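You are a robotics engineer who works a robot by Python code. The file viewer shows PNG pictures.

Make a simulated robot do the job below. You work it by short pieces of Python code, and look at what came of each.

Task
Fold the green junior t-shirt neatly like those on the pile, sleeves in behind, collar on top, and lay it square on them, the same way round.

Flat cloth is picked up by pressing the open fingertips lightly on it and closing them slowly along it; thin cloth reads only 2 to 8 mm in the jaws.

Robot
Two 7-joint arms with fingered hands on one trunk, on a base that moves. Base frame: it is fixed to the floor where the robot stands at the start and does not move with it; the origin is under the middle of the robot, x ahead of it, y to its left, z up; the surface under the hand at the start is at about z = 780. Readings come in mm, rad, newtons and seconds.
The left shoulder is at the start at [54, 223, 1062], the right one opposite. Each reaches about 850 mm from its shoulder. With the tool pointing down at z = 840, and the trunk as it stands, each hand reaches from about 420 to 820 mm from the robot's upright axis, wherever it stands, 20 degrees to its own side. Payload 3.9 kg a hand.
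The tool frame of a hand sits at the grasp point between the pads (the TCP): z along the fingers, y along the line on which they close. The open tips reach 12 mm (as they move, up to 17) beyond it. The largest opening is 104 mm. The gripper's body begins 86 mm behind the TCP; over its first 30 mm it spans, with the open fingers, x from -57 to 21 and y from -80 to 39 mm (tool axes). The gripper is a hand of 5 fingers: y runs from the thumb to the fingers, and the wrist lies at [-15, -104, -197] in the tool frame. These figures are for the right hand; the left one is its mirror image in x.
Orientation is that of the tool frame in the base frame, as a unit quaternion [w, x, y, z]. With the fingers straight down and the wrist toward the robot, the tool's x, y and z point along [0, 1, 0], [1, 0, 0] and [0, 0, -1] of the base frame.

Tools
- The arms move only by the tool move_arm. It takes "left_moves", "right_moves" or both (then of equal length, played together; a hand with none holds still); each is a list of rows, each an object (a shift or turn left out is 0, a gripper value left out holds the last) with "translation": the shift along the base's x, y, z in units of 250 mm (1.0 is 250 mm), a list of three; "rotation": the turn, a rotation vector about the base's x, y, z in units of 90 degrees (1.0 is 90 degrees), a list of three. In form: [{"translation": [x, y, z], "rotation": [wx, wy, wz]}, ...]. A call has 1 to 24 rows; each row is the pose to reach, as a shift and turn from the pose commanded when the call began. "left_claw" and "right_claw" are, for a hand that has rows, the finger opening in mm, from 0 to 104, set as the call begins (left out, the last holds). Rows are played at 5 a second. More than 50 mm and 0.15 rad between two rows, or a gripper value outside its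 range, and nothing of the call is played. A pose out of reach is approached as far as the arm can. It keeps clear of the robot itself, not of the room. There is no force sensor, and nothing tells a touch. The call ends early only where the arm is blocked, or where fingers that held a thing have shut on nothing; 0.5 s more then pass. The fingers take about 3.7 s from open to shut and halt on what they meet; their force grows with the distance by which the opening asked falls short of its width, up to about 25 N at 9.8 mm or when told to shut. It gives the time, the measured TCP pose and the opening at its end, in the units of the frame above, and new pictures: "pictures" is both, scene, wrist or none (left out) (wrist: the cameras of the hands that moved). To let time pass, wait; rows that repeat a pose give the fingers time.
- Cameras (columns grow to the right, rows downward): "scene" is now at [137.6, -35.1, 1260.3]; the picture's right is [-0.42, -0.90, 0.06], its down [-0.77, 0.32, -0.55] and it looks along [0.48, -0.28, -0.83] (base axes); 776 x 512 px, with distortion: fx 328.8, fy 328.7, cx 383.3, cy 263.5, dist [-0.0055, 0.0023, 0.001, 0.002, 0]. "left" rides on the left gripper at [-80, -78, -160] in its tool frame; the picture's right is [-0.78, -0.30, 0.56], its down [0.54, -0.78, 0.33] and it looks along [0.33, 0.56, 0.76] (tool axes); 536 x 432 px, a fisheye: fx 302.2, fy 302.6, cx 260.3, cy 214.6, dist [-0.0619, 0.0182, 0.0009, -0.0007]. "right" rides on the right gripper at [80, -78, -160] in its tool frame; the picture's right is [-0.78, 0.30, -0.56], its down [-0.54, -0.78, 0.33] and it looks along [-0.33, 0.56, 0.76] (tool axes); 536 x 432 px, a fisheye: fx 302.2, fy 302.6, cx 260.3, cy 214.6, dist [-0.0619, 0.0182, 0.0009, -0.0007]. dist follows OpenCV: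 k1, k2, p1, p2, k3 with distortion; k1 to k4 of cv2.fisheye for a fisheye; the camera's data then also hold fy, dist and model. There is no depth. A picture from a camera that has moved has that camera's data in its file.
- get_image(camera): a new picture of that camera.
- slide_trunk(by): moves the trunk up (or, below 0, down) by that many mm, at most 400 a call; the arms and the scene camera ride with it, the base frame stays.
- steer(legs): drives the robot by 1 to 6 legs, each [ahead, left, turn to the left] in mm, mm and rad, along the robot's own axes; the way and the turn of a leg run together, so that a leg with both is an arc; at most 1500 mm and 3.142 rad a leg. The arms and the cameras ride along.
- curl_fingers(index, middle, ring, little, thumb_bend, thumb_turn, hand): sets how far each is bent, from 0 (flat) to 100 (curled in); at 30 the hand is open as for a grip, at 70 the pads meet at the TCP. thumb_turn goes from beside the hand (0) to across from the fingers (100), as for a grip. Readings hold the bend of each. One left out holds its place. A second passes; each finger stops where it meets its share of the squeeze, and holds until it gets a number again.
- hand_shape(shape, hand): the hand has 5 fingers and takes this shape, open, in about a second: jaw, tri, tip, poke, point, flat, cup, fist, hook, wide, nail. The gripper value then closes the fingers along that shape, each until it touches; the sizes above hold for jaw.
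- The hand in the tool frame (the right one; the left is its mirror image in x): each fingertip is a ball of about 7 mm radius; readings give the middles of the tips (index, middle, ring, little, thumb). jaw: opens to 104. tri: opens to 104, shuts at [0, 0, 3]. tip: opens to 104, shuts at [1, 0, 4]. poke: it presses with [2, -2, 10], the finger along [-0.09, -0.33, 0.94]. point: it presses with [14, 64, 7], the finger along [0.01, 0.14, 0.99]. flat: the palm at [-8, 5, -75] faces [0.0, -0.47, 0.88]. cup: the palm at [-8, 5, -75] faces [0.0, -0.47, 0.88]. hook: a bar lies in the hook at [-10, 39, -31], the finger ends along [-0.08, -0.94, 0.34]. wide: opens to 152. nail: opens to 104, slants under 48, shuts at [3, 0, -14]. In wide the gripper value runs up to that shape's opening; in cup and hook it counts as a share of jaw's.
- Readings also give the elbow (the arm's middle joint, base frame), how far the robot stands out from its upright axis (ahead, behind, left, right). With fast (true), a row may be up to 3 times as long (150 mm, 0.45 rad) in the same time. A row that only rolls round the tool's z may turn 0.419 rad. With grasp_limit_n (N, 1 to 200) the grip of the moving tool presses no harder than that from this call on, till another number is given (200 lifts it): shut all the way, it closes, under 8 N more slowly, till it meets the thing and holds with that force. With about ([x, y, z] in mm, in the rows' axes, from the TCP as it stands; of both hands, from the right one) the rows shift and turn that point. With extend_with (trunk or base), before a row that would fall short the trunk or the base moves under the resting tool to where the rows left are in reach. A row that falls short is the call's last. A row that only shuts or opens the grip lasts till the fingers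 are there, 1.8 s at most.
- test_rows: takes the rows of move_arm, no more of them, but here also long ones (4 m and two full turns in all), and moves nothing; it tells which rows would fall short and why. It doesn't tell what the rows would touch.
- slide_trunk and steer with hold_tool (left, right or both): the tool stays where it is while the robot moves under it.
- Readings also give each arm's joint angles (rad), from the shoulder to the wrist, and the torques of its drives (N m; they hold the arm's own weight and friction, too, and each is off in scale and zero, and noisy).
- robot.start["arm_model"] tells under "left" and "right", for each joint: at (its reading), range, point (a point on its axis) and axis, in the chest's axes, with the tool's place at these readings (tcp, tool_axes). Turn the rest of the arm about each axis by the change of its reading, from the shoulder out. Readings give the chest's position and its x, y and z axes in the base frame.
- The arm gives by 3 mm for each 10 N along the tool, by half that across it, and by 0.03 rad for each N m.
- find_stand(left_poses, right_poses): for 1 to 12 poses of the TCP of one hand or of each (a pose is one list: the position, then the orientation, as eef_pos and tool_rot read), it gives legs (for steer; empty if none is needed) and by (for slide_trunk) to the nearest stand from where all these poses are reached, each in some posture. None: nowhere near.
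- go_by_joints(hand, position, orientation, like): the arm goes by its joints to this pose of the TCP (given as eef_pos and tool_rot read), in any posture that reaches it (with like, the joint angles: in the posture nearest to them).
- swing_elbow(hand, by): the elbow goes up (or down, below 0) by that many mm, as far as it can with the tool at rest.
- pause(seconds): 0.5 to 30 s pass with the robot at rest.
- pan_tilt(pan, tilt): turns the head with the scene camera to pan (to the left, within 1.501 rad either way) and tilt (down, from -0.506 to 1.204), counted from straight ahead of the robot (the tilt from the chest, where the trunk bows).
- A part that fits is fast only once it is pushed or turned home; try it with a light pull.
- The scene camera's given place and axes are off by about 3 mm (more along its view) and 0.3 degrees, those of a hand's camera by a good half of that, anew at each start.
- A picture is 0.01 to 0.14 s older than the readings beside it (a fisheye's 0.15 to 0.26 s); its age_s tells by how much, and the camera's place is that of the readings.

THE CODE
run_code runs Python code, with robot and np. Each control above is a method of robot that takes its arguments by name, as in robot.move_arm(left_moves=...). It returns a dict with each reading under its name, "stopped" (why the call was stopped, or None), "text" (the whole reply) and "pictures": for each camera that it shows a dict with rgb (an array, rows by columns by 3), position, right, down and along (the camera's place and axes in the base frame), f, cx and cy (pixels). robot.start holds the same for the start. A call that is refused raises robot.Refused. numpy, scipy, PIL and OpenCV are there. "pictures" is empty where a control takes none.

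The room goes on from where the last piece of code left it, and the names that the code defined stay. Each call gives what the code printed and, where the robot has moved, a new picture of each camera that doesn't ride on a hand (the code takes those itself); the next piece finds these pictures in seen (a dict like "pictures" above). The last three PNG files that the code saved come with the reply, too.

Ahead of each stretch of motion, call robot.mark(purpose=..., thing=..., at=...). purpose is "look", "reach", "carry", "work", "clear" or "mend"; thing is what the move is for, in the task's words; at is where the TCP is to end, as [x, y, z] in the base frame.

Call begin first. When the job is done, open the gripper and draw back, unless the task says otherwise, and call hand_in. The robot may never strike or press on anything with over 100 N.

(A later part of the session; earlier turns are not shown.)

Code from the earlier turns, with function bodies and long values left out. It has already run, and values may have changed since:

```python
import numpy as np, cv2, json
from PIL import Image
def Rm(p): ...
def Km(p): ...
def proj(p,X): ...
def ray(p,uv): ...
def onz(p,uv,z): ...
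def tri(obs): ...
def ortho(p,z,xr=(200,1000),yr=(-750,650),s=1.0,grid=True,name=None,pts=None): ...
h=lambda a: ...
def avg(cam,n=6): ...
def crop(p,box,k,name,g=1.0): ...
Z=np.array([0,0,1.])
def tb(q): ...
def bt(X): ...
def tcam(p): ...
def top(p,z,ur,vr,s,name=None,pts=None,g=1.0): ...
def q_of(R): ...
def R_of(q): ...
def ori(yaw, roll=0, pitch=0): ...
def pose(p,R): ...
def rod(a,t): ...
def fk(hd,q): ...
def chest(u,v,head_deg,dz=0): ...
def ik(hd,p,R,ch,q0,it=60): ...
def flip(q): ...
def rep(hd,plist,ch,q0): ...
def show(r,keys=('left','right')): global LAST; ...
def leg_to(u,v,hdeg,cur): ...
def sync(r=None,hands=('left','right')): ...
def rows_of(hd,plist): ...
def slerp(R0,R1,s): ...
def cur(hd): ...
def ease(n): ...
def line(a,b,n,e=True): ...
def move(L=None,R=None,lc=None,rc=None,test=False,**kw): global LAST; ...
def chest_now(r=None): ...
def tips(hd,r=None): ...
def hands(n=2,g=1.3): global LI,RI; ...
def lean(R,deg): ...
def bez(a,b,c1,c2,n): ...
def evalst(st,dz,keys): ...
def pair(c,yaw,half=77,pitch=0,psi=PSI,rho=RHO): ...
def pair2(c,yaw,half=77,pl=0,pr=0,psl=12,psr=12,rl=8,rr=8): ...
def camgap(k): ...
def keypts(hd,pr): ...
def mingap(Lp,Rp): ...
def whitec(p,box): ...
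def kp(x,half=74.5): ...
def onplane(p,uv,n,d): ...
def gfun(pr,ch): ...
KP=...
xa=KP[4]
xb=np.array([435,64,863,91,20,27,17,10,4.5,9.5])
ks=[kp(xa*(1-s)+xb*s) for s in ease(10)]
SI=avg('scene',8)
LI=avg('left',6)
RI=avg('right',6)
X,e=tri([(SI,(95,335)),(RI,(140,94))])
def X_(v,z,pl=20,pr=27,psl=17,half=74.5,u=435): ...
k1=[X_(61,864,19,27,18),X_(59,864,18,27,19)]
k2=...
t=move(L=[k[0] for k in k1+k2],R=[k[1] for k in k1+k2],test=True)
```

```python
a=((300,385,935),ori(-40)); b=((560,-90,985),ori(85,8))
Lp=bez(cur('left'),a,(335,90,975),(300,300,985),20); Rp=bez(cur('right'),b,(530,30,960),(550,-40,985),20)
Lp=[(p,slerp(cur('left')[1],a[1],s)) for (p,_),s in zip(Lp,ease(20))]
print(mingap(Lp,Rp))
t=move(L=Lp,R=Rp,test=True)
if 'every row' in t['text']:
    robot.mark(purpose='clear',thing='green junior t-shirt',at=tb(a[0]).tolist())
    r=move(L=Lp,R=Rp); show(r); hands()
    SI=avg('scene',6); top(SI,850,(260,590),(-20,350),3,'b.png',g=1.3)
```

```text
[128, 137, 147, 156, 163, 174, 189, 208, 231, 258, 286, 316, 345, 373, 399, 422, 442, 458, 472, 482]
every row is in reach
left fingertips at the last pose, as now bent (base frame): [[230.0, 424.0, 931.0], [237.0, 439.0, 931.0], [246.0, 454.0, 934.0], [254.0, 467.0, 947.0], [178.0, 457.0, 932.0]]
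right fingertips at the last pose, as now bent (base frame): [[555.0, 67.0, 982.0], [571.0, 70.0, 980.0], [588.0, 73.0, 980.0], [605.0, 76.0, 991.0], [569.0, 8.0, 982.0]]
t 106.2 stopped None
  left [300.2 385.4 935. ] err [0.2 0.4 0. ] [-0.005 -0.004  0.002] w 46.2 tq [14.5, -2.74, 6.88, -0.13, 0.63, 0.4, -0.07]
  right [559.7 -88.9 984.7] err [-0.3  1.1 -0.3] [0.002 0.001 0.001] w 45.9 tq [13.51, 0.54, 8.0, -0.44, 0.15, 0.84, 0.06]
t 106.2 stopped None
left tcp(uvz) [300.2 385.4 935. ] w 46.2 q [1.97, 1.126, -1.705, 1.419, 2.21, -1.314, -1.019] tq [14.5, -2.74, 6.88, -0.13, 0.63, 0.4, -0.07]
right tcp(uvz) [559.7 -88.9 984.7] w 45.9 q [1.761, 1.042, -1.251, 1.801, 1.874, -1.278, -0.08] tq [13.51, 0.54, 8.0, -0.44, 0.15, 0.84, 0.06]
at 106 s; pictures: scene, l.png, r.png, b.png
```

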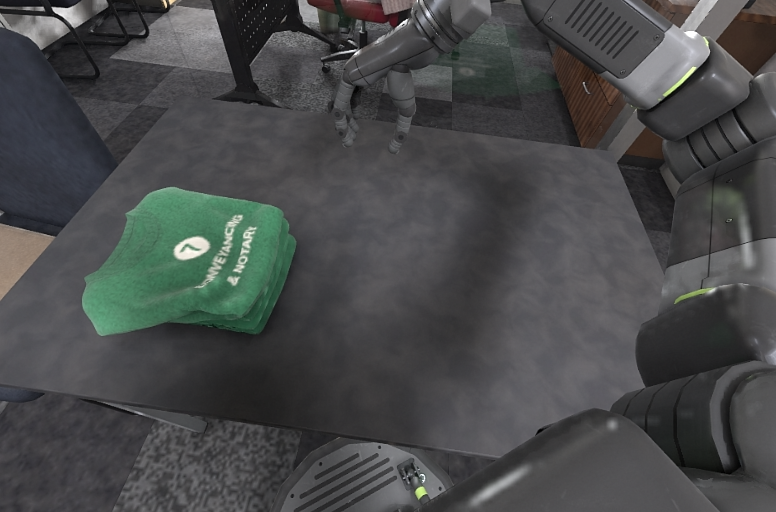

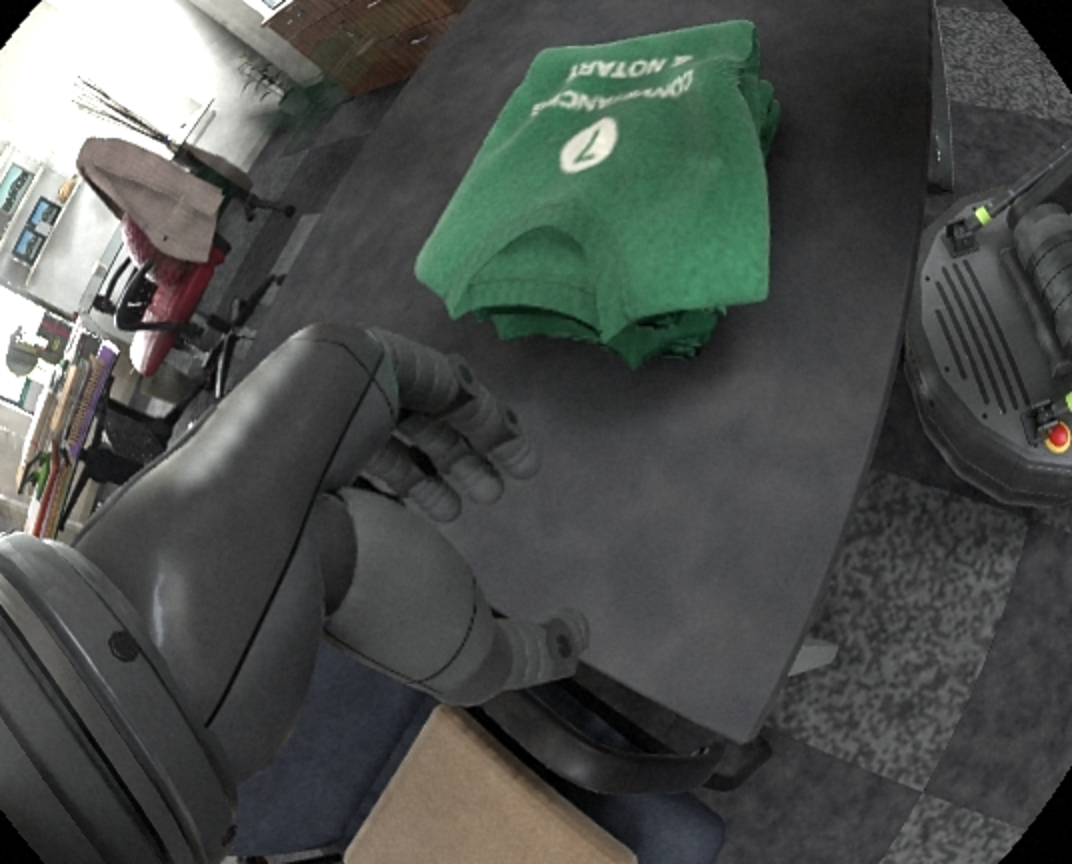

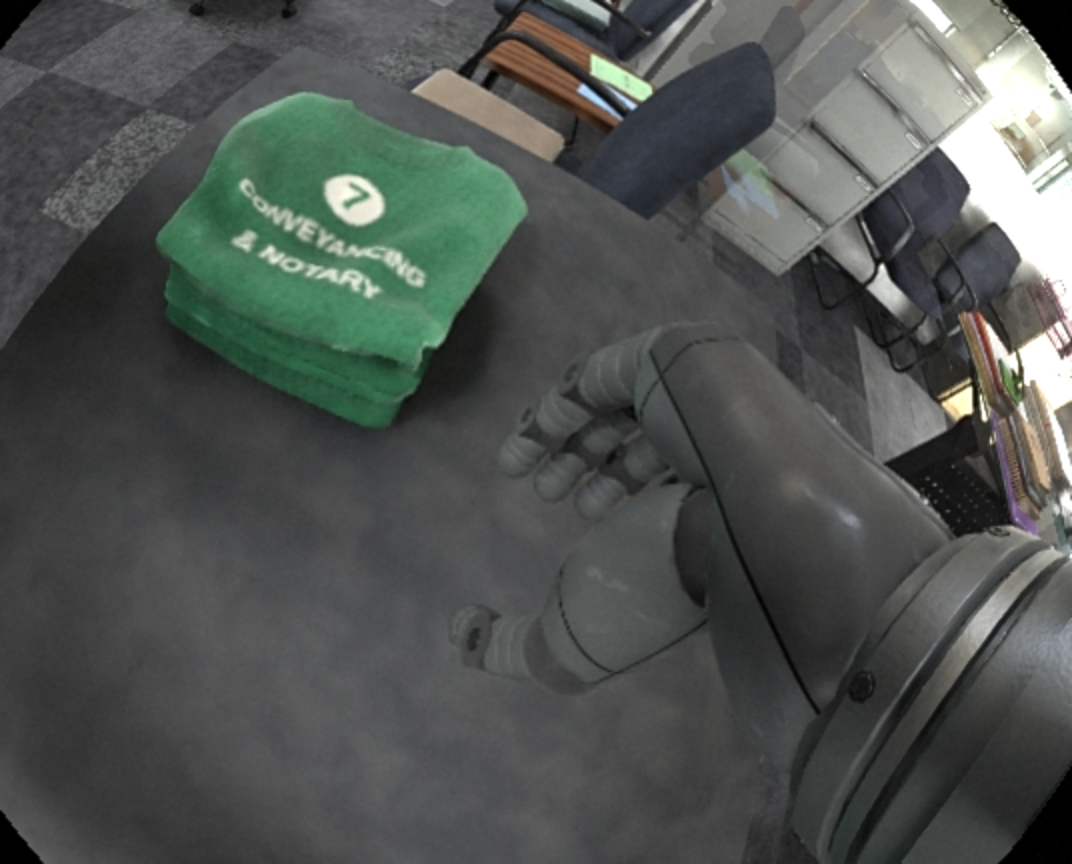

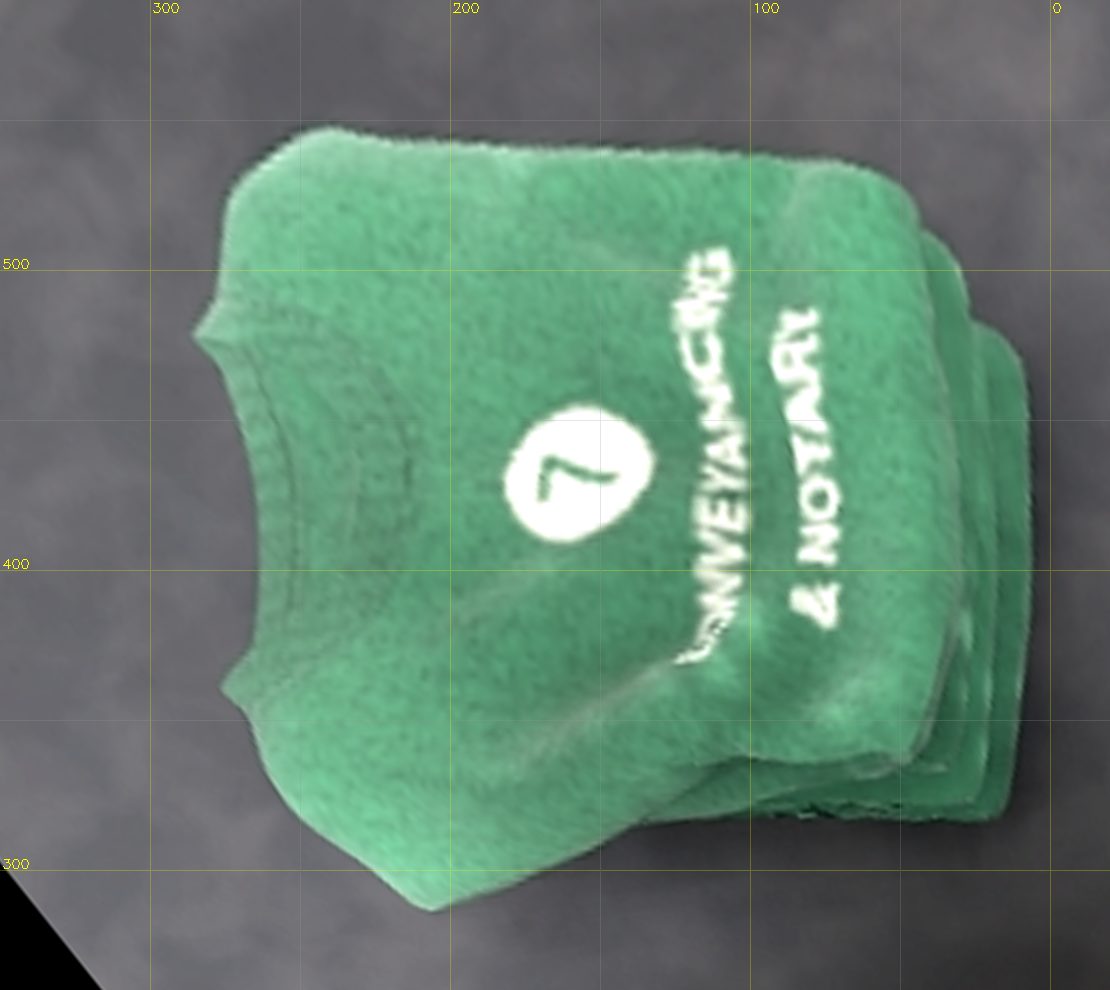

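```python
SI=avg('scene',8);LI=avg('left',8);RI=avg('right',6)
crop(SI,(70,175,310,345),6,'c.png',1.3)
crop(LI,(195,0,405,195),6,'l.png',1.7)
crop(RI,(65,35,275,225),6,'r.png',1.6)
for n,obs in dict(cornerN=[(SI,(101,335)),(LI,h((767,299)))],cornerF=[(SI,(171,187)),(LI,h((416,270))),(RI,h((527,210)))],tipN=[(SI,(83,278)),(LI,h((606,343))),(RI,h((351,101)))],tipF=[(SI,(125,214)),(LI,h((452,318))),(RI,h((467,147)))],
  logo=[(SI,(191.5,248)),(LI,h((589,145))),(RI,h((354,199)))],foldN=[(SI,(240,317)),(LI,h((751,21))),(RI,h((157,240)))]).items():
    X,e=tri(obs);print(n,bt(X).round(1),e)
```

```text
cornerN [296.9 229.4 824.1] [2.9, 2.9]
cornerF [555.9 252.4 844.2] [4.0, 3.4, 1.0]
tipN [367.4 283.4 844.8] [5.3, 3.2, 2.7]
tipF [483.1 287.9 849.7] [5.1, 4.0, 1.7]
logo [431.3 152.1 859. ] [4.5, 3.0, 2.1]
foldN [336.3  40.1 870. ] [7.3, 5.1, 4.1]
at 106 s; pictures: c.png, l.png, r.png
```

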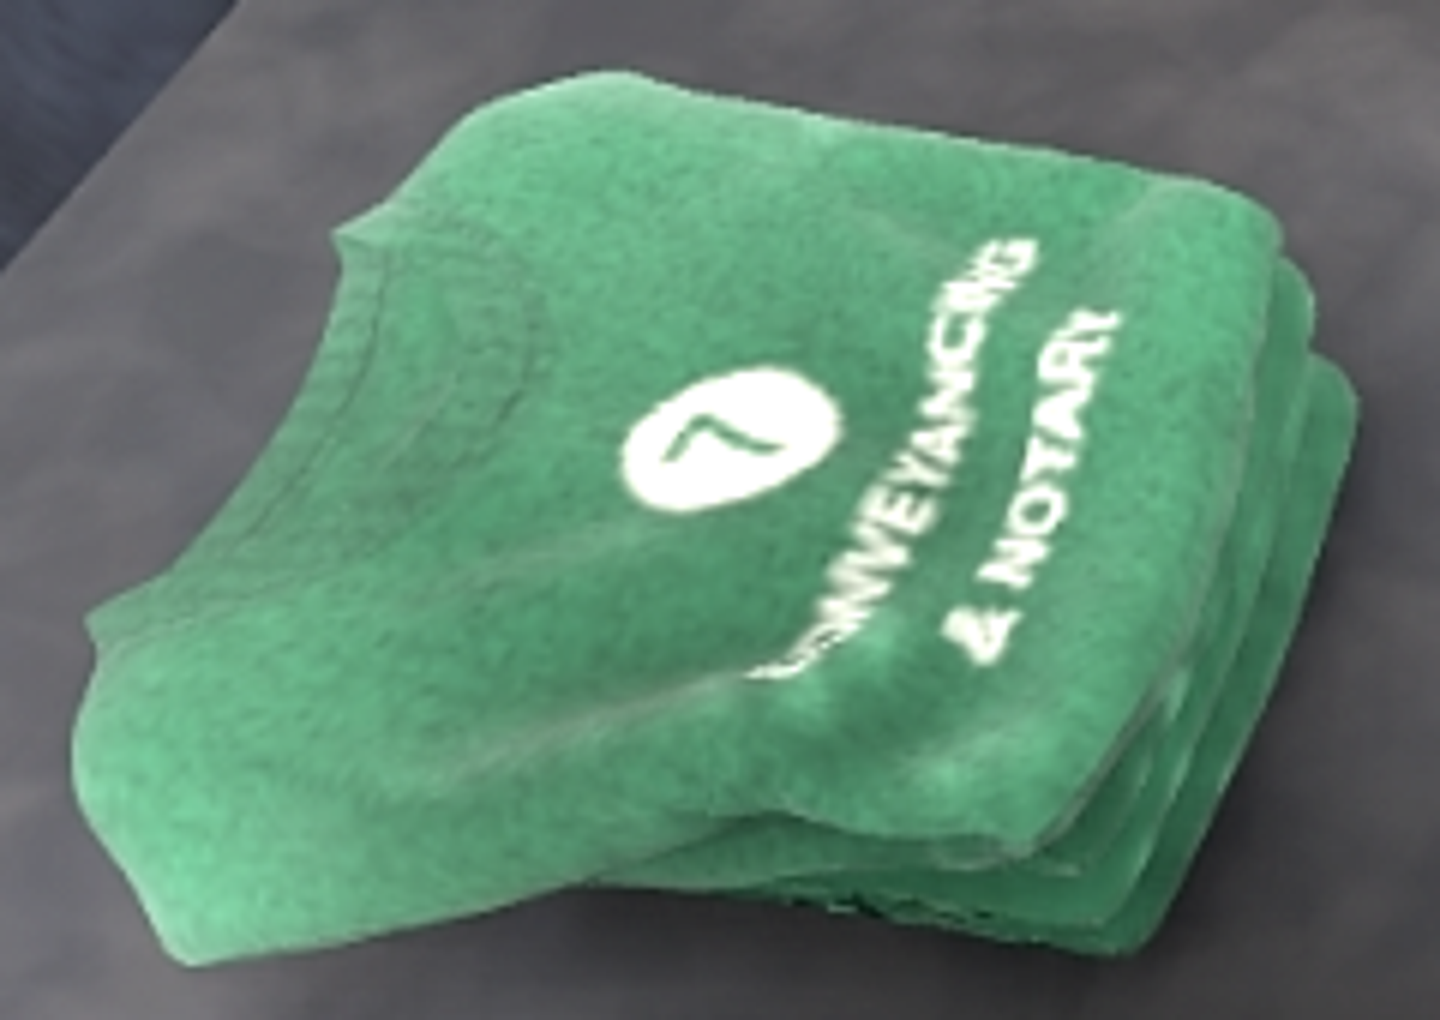

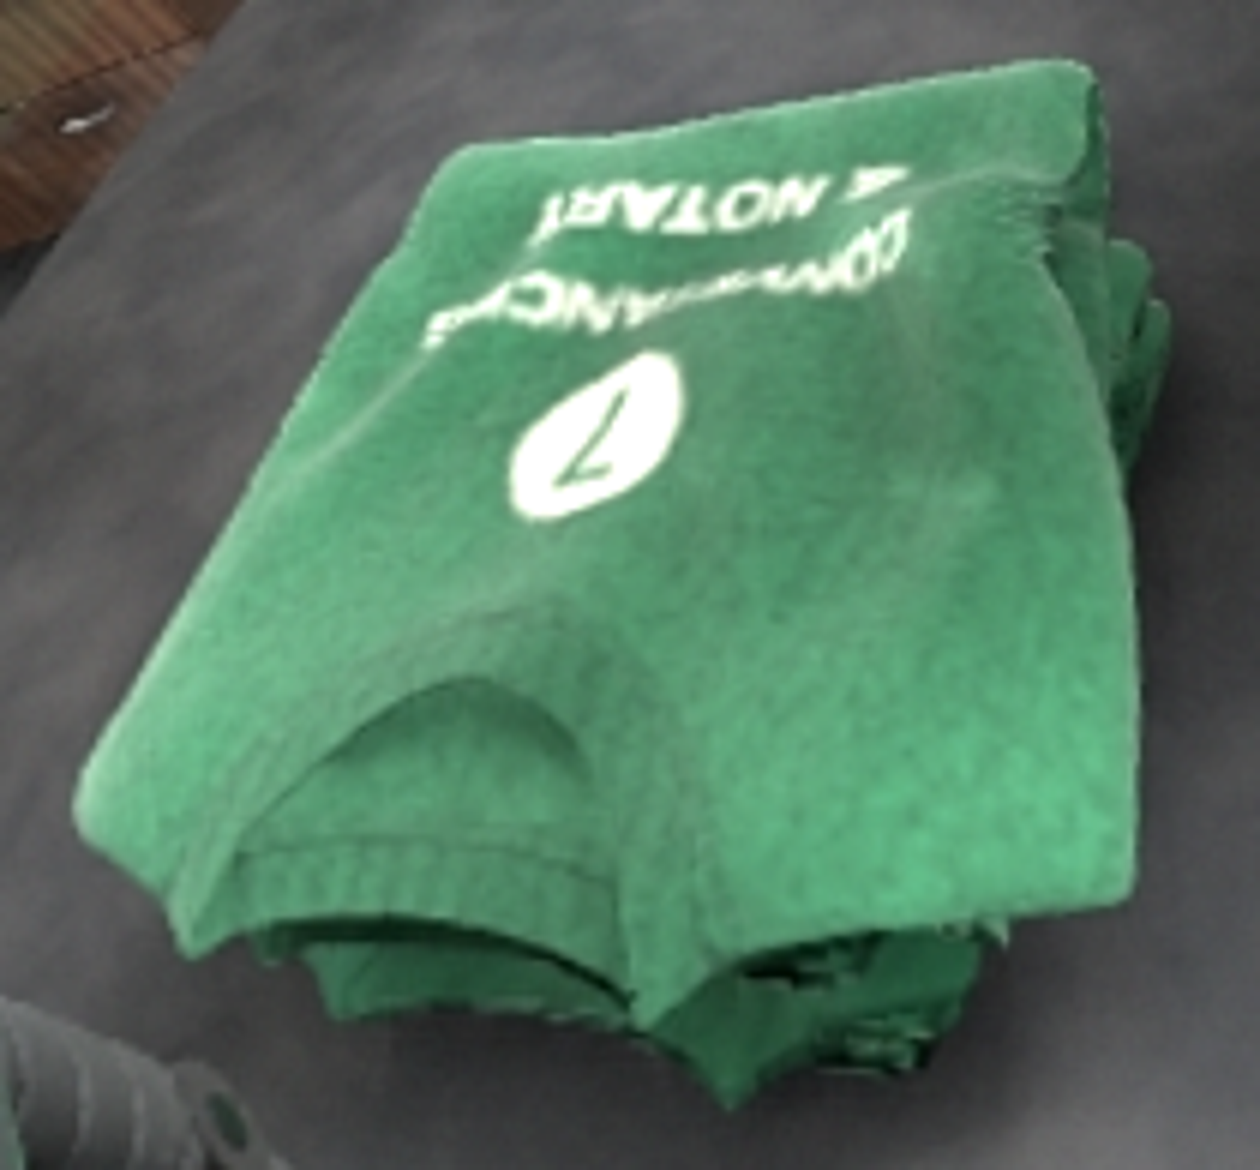

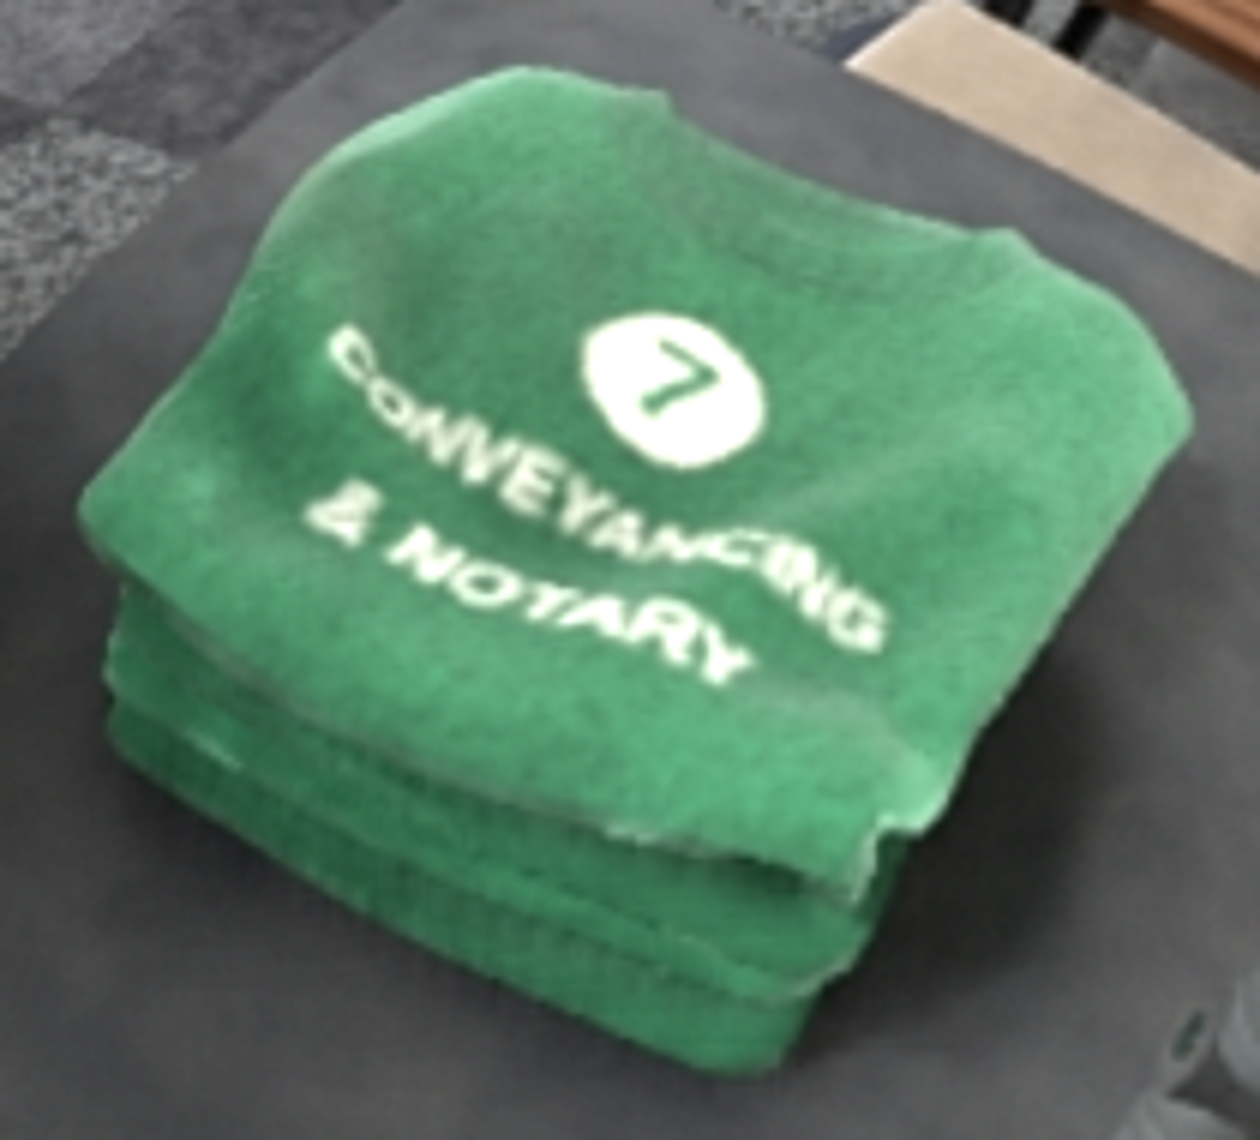

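```python
for n,obs in dict(backNearTop=[(RI,h((757,42))),(SI,(5,30))],backFarTop=[(RI,h((775,105))),(SI,(50,52))],cardboard=[(RI,h((444,68))),(LI,h((634,862)))],cb2=[(LI,h((441,704))),(SI,(54,236))]).items():
    X,e=tri(obs);print(n,bt(X).round(),e)
crop(RI,(190,0,420,130),5,'r.png',1.6)
print(bt(onz(LI,[h((749,741)),h((582,660))],780)).round())
```

```text
backNearTop [ 668.  476. 1027.] [16.0, 16.0]
backFarTop [743. 511. 967.] [20.5, 20.5]
cardboard [328. 610. 706.] [65.8, 65.8]
cb2 [527. 593. 649.] [8.5, 8.5]
[[230. 444. 780.]
 [341. 447. 780.]]
at 106 s; pictures: r.png
```

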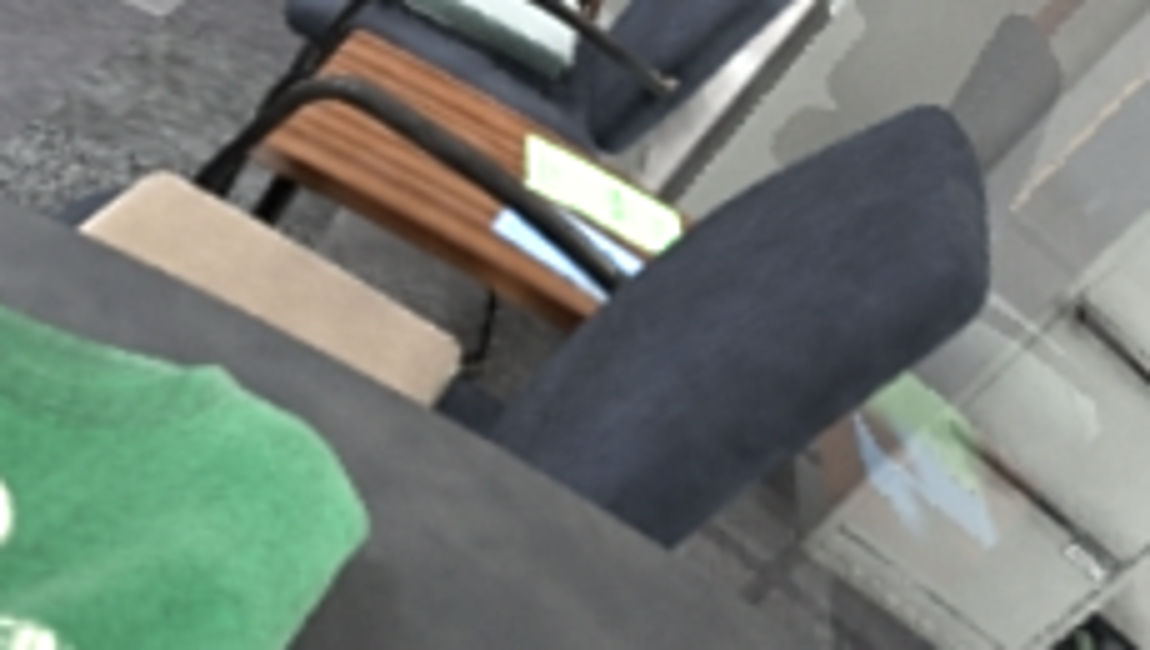

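```python
def orip(yaw,pitch=0,roll=0): return pair((0,0,0),yaw,0,pitch,0,roll)[0][1]
a=((392,348,845),orip(-50,48))
Lp=line(cur('left'),a,9)
t=move(L=Lp,test=True)
if 'every row' in t['text']:
    robot.mark(purpose='look',thing='flared shoulder of the green junior t-shirt',at=tb(a[0]).tolist())
    r=move(L=Lp); show(r,('left',)); print(bt(r['left_elbow']))
    LI=avg('left',10); print(bt(LI['position'])); crop(LI,(0,0,536,432),2,'l.png',1.5)
    print(proj(LI,tb([(297,229,824),(367,283,845),(483,288,850),(336,40,860)])))
```

```text
every row is in reach
left fingertips at the last pose, as now bent (base frame): [[318.0, 409.0, 865.0], [329.0, 423.0, 865.0], [338.0, 437.0, 867.0], [339.0, 454.0, 877.0], [289.0, 439.0, 820.0]]
t 108.5 stopped None
  left [391.8 348.2 845. ] err [-0.2  0.2  0. ] [-0.004  0.    -0.   ] w 46.2 tq [16.69, 5.13, 4.67, 2.31, 1.14, -0.17, -0.1]
t 108.5 stopped None
left tcp(uvz) [391.8 348.2 845. ] w 46.2 q [1.234, 0.82, -1.154, 0.846, 2.803, -1.445, -1.74] tq [16.69, 5.13, 4.67, 2.31, 1.14, -0.17, -0.1]
[ 25.59116405 342.00890679 959.        ]
[220.40997611 427.47469215 893.3       ]
[[458.01157237 163.60382398]
 [344.2544329  205.38371942]
 [259.5344152  234.30045499]
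 [439.71044824  87.65423764]]
at 108 s; pictures: scene, l.png
```

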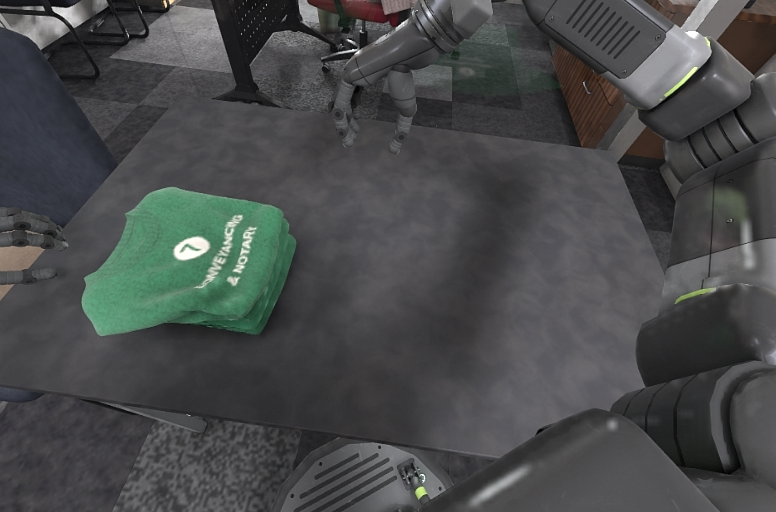

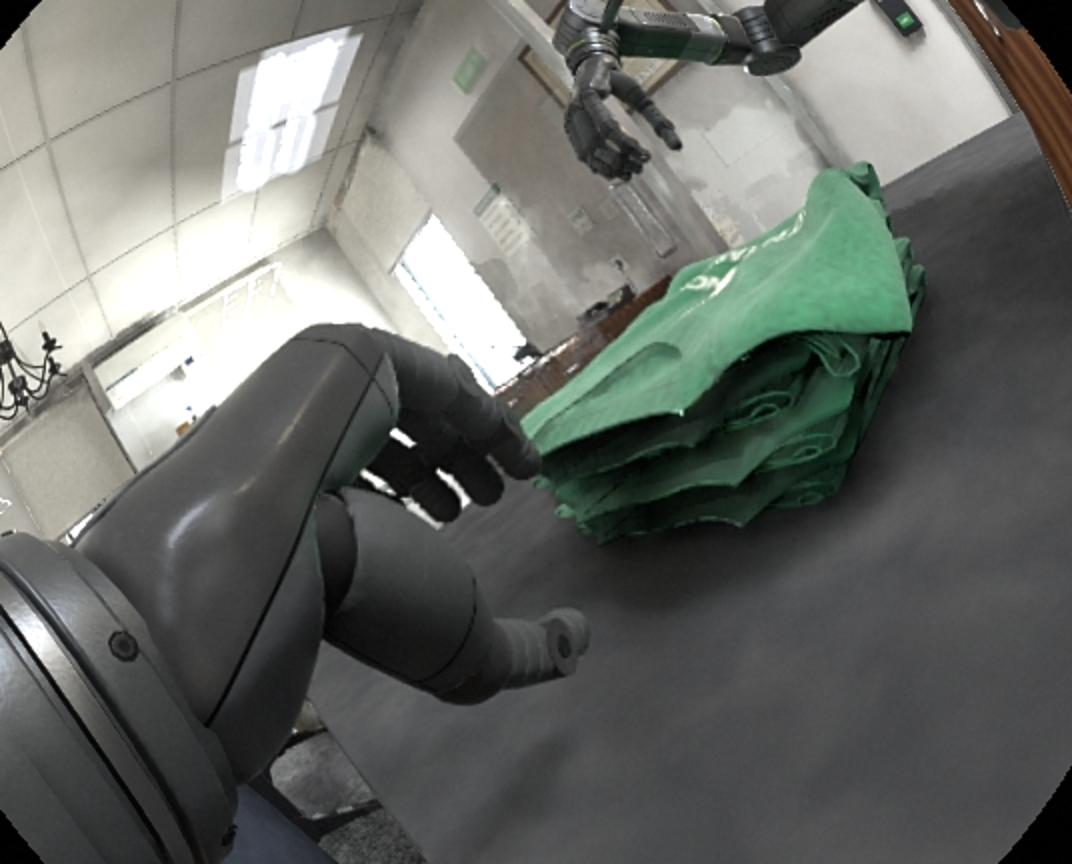

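```python
def view(p,target,fov=50,W=1400,H=800,g=1.0,gamma=0.7,name='v.png',pts=None):
    o=np.array(p['position']);a=tb(target)-o;a/=np.linalg.norm(a);rt=np.cross(a,Z);rt/=np.linalg.norm(rt);dn=np.cross(a,rt)
    f=W/2/np.tan(np.radians(fov/2));xx,yy=np.meshgrid(np.arange(W)-W/2,np.arange(H)-H/2)
    d=a*f+xx[...,None]*rt+yy[...,None]*dn
    u=proj(p,o+d.reshape(-1,3)).reshape(H,W,2).astype(np.float32)
    im=cv2.remap(p['rgb'].astype(np.float32),u[...,0],u[...,1],cv2.INTER_CUBIC)
    im=(255*(g*im.clip(0,255)/255).clip(0,1)**gamma).astype(np.uint8)
    vc=dict(position=o,right=rt,down=dn,along=a,f=f,fy=f,cx=W/2,cy=H/2,dist=np.zeros(5),model='radial',rgb=im)
    if pts is not None:
        im=im.copy()
        for q in proj(vc,tb(pts)): cv2.circle(im,(int(q[0]),int(q[1])),4,(255,0,0),-1)
    Image.fromarray(im).save(name); return vc
LLOW=avg('left',20)
VL=view(LLOW,(370,230,830),fov=55,g=1.5,gamma=0.65)
```

```text
at 108 s; pictures: v.png
```

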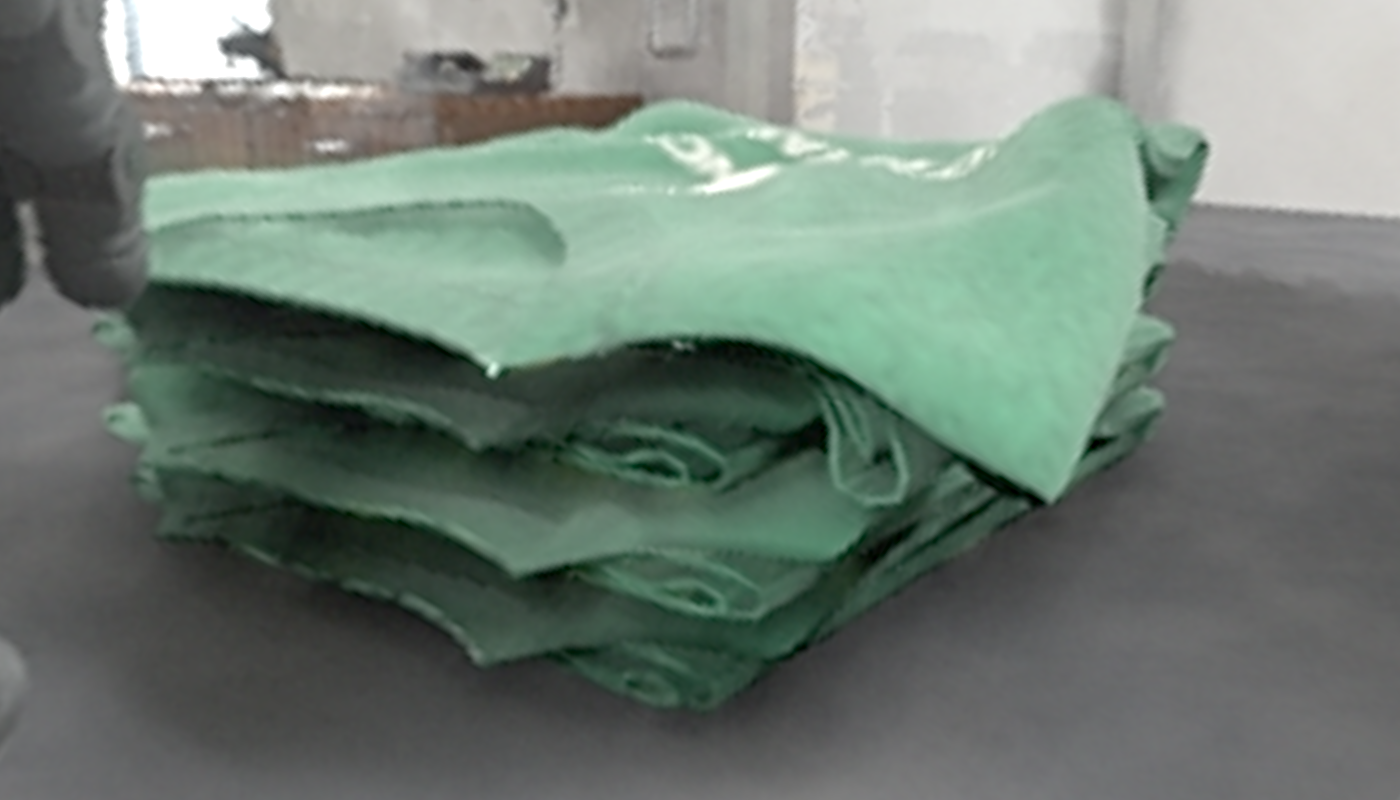

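```python
import shutil,importlib.util
print(shutil.which('gcc'),shutil.which('cc'),importlib.util.find_spec('numba'))
SI=avg('scene',8)
def dense(pl,n=30):
    pl=np.array(pl,float); return np.concatenate([np.linspace(a,b,n,endpoint=False) for a,b in zip(pl[:-1],pl[1:])]+[pl[-1:]])
def match(pa,ua,pb,ub):
    B=dense(ub); vb=ray(pb,B); ob=np.array(pb['position']); oa=np.array(pa['position'])
    for u in ua:
        va=ray(pa,u)[0]; n=np.cross(va,vb); n/=np.linalg.norm(n,axis=1,keepdims=True); d=np.abs(n@(ob-oa)); i=d.argmin()
        X,e=tri([(pa,u),(pb,B[i])]); print(u,bt(X).round(),round(d[i],1))
sc=lambda pl:np.array(pl,float)/6+[70,175]-0.5
print('shoulder edge'); match(VL,[(492,372),(600,352),(700,338),(800,358),(900,410),(1050,500)],SI,sc([(85,618),(93,660),(73,740),(80,790),(140,880),(175,955),(190,965)]))
print('crest'); match(VL,[(1050,500),(1085,440),(1115,370),(1140,300),(1146,220),(1138,150)],SI,sc([(190,965),(330,940),(480,910),(600,870),(700,830),(770,812)]))
def onv(p,uv,ax,val):
    v=bt(ray(p,uv))[0];o=bt(p['position']);return (o+(val-o[ax])/v[ax]*v).round()
for uv in ((900,490),(850,500),(820,380),(880,430),(700,465),(850,545),(1090,100),(680,102)):
    print(uv,[onv(VL,uv,1,v).tolist() for v in (255,235,215,110,70)])
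```

```text
None None None
shoulder edge
(492, 372) [366. 285. 844.] 5.8
(600, 352) [357. 274. 849.] 0.0
(700, 338) [344. 264. 851.] 0.1
(800, 358) [329. 259. 849.] 0.0
(900, 410) [316. 250. 841.] 0.1
(1050, 500) [298. 234. 826.] 0.3
crest
(1050, 500) [313. 195. 812.] 0.0
(1085, 440) [311. 187. 822.] 0.0
(1115, 370) [313. 167. 832.] 0.1
(1140, 300) [315. 150. 844.] 0.0
(1146, 220) [326. 118. 857.] 0.1
(1138, 150) [334.  96. 870.] 6.6
(900, 490) [[313.0, 255.0, 830.0], [324.0, 235.0, 822.0], [335.0, 215.0, 815.0], [391.0, 110.0, 776.0], [413.0, 70.0, 762.0]]
(850, 500) [[322.0, 255.0, 826.0], [334.0, 235.0, 819.0], [345.0, 215.0, 811.0], [407.0, 110.0, 770.0], [431.0, 70.0, 755.0]]
(820, 380) [[328.0, 255.0, 845.0], [340.0, 235.0, 839.0], [353.0, 215.0, 834.0], [418.0, 110.0, 804.0], [443.0, 70.0, 793.0]]
(880, 430) [[317.0, 255.0, 839.0], [328.0, 235.0, 832.0], [339.0, 215.0, 826.0], [398.0, 110.0, 793.0], [420.0, 70.0, 780.0]]
(700, 465) [[351.0, 255.0, 827.0], [366.0, 235.0, 819.0], [381.0, 215.0, 811.0], [461.0, 110.0, 771.0], [491.0, 70.0, 755.0]]
(850, 545) [[322.0, 255.0, 819.0], [333.0, 235.0, 811.0], [345.0, 215.0, 802.0], [407.0, 110.0, 757.0], [430.0, 70.0, 740.0]]
(1090, 100) [[288.0, 255.0, 888.0], [296.0, 235.0, 887.0], [303.0, 215.0, 887.0], [344.0, 110.0, 883.0], [360.0, 70.0, 882.0]]
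(680, 102) [[355.0, 255.0, 886.0], [371.0, 235.0, 885.0], [386.0, 215.0, 885.0], [468.0, 110.0, 880.0], [499.0, 70.0, 879.0]]
at 108 s; pictures: none, as the robot has not moved
```

```python
def jaw2(Tp,Fp,v,yaw=0,roll=0):
    # thumb and finger tip centres in (u,z) -> pose and opening (yaw 0)
    Tp=np.array(Tp,float);Fp=np.array(Fp,float);d=Fp-Tp;D=np.linalg.norm(d);ph=np.degrees(np.arctan2(d[1],d[0]))
    m=(Tp+Fp)/2-3.4*np.array([np.sin(np.radians(ph)),-np.cos(np.radians(ph))])
    return ((m[0],v,m[1]),orip(yaw,ph,roll)),D-15,ph
VT=218
a,w,ph=jaw2((281,820),(386,860),VT); print(a[0],w,ph)
up=((a[0][0]-4,VT+3,a[0][2]+45),a[1])
Lp=bez(cur('left'),up,(365,355,925),(320,250,935),13)+line(up,a,5)
t=move(L=Lp,test=True)
if 'every row' in t['text']:
    robot.mark(purpose='mend',thing='green junior t-shirt: tuck the near shoulder in behind',at=tb(a[0]).tolist())
    r=move(L=Lp,lc=round(w)); show(r,('left',)); print(tips('left').round()); hands()
```

```text
(np.float64(332.2896158861872), 218, np.float64(843.1772582987585)) 97.36102527122117 20.854458039578347
every row is in reach
left fingertips at the last pose, as now bent (base frame): [[305.0, 288.0, 850.0], [301.0, 305.0, 850.0], [297.0, 321.0, 853.0], [290.0, 335.0, 866.0], [248.0, 281.0, 829.0]]
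t 112.5 stopped None
  left [332.4 218.4 843.1] err [ 0.1  0.4 -0.1] [ 0.002 -0.004 -0.   ] w 95.1 tq [9.33, 5.19, 6.01, 2.33, -0.46, 0.71, -0.05]
t 112.5 stopped None
left tcp(uvz) [332.4 218.4 843.1] w 95.1 q [1.114, 1.281, -1.19, 2.332, 0.668, -0.675, 0.775] tq [9.33, 5.19, 6.01, 2.33, -0.46, 0.71, -0.05]
[[385. 212. 860.]
 [386. 229. 859.]
 [385. 246. 863.]
 [375. 260. 877.]
 [281. 219. 821.]]
at 113 s; pictures: scene, l.png, r.png
```

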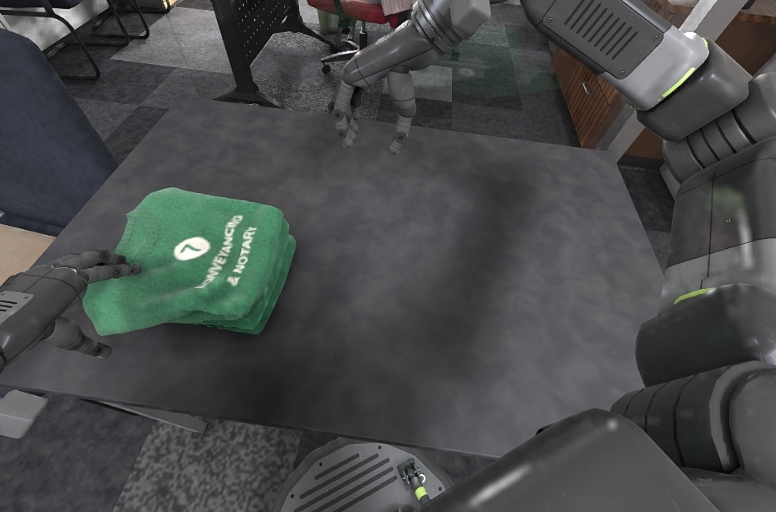

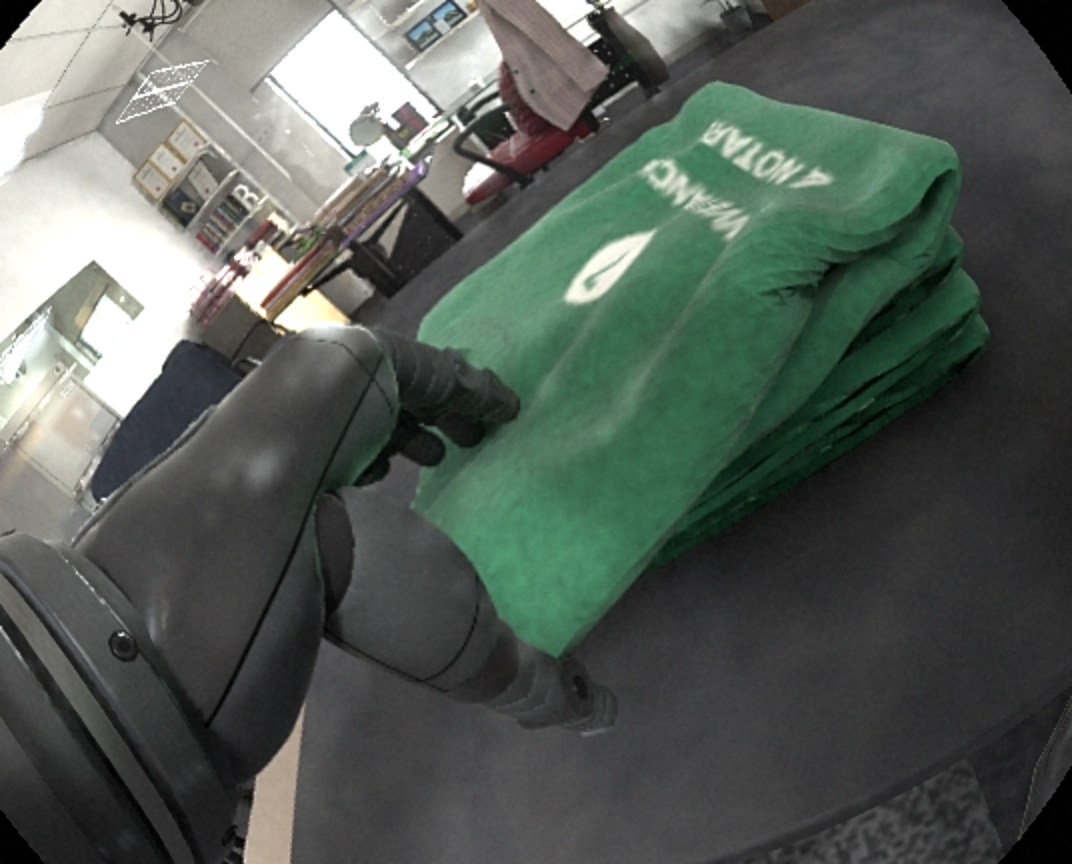

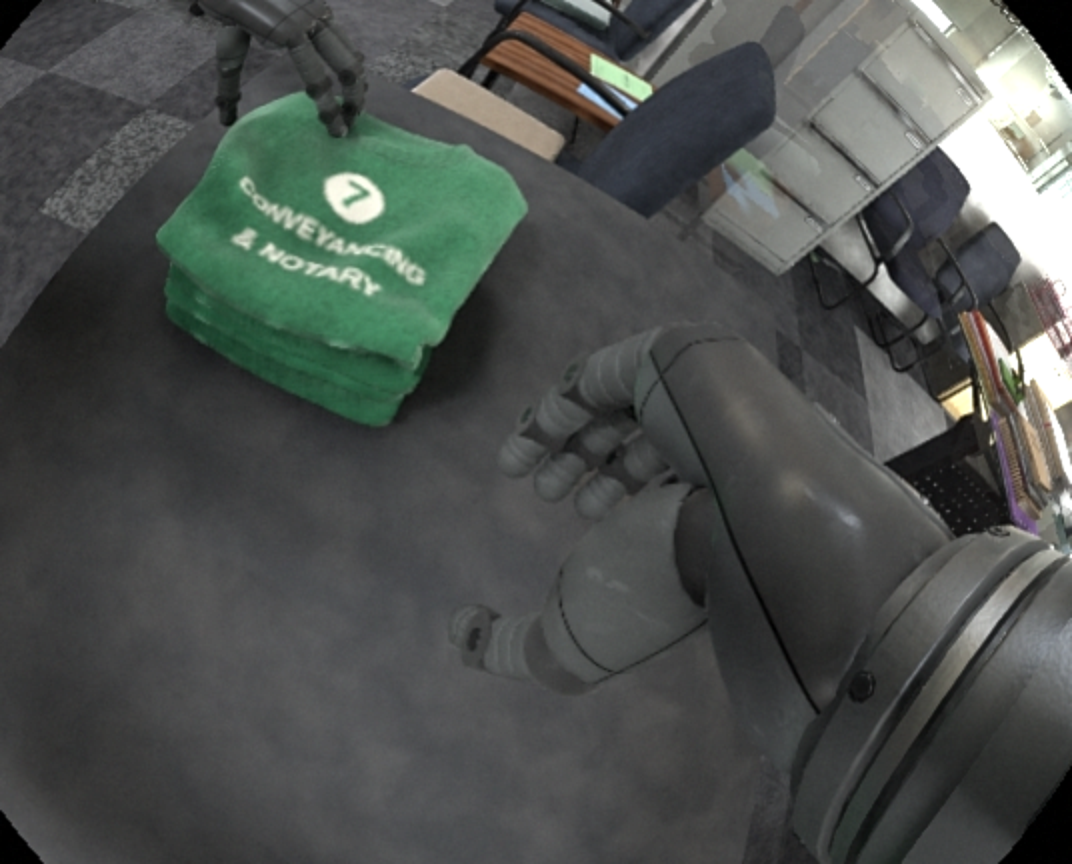

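```python
SI=avg('scene',5)
for obs in ([(LI,h((558,657))),(SI,(101,335))],[(LI,h((558,657))),(VL,(1050,500))],[(LI,h((558,657))),(VL,(1050,500)),(SI,(101,335))]):
    X,e=tri(obs);print(bt(X).round(1),e)
match(LI,[h(u) for u in ((590,625),(650,555),(700,485),(750,410),(800,330))],SI,sc([(190,965),(330,940),(480,910),(600,870),(700,830),(770,812)]))
print(proj(LI,tb(tips('left')))*2)
view(LI,(335,170,840),fov=85,g=1.5,gamma=0.7,pts=tips('left'));
```

```text
[291.  219.  836.1] [0.1, 0.1]
[300.3 227.4 823.3] [0.2, 0.2]
[297.9 228.4 823.9] [2.3, 2.1, 3.7]
[294.75 312.25] [293. 205. 841.] 0.0
[324.75 277.25] [298. 179. 849.] 0.1
[349.75 242.25] [301. 158. 858.] 0.2
[374.75 204.75] [306. 139. 866.] 0.0
[399.75 164.75] [325. 115. 861.] 0.0
[[504.45190917 402.76309837]
 [470.77686467 427.205687  ]
 [432.94587039 445.62655424]
 [379.2391355  461.53036118]
 [592.68945995 701.79678724]]
at 113 s; pictures: v.png
```

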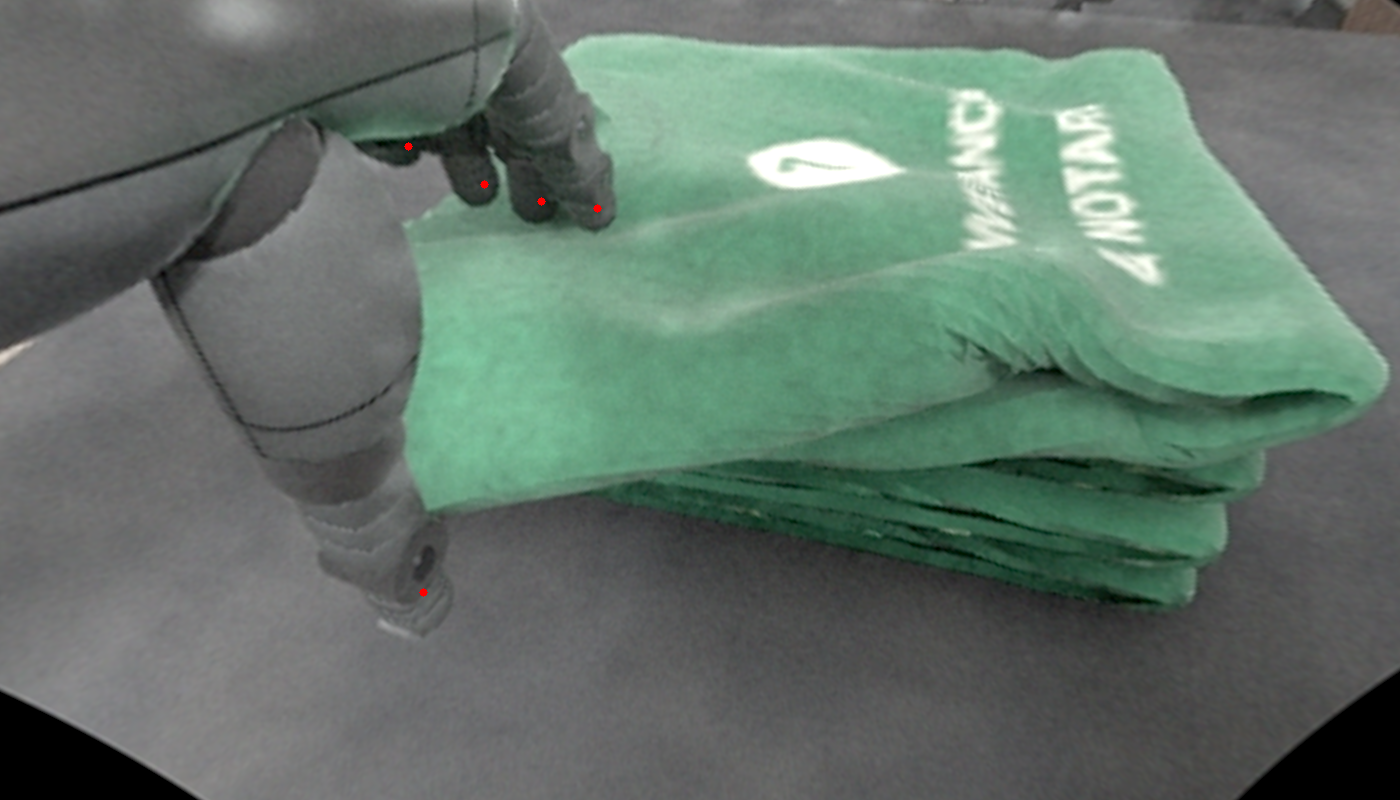

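```python
Tpath=dense([(281,821),(290,821),(297,829),(305,843),(314,856),(345,858),(370,858)],60)
def Tat(F,D): 
    d=np.linalg.norm(Tpath-F,axis=1); return Tpath[np.abs(d-D).argmin()]
rows=[];VT=211
for i in range(1,8):
    w=max(57,95.1-5.6*i); F=np.array([386,859-3*min(1,i/3)]); a,_,ph=jaw2(Tat(F,w+15),F,218+(VT-218)*min(1,i/2)); rows.append(a); print(np.round(a[0]),round(ph),Tat(F,w+15).round())
t=move(L=rows,test=True)
if 'every row' in t['text']:
    r=move(L=rows,lc=57); print(tips('left').round()); LI=avg('left',4); view(LI,(345,185,850),fov=85,g=1.5,gamma=0.7); RI=avg('right',4); view(RI,(380,200,850),fov=35,g=1.5,name='r.png',H=700)
```

```text
[336. 214. 843.] 21 [288. 821.]
[338. 211. 844.] 19 [293. 824.]
[340. 211. 846.] 17 [297. 829.]
[343. 211. 849.] 13 [301. 836.]
[345. 211. 853.] 9 [305. 843.]
[348. 211. 856.] 5 [310. 850.]
[350. 211. 859.] 0 [314. 856.]
every row is in reach
left fingertips at the last pose, as now bent (base frame): [[348.0, 291.0, 855.0], [346.0, 308.0, 856.0], [342.0, 325.0, 859.0], [335.0, 337.0, 876.0], [239.0, 272.0, 856.0]]
t 114.4 stopped None
  left [350.6 210.7 860. ] err [ 0.6 -0.3  0.6] [0.    0.003 0.004] w 36.6 tq [12.31, 2.58, 5.46, 1.45, -0.1, 0.39, -0.05]
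[[376. 205. 857.]
 [378. 222. 858.]
 [373. 238. 859.]
 [374. 253. 872.]
 [330. 211. 858.]]
at 116 s; pictures: scene, v.png, r.png
```

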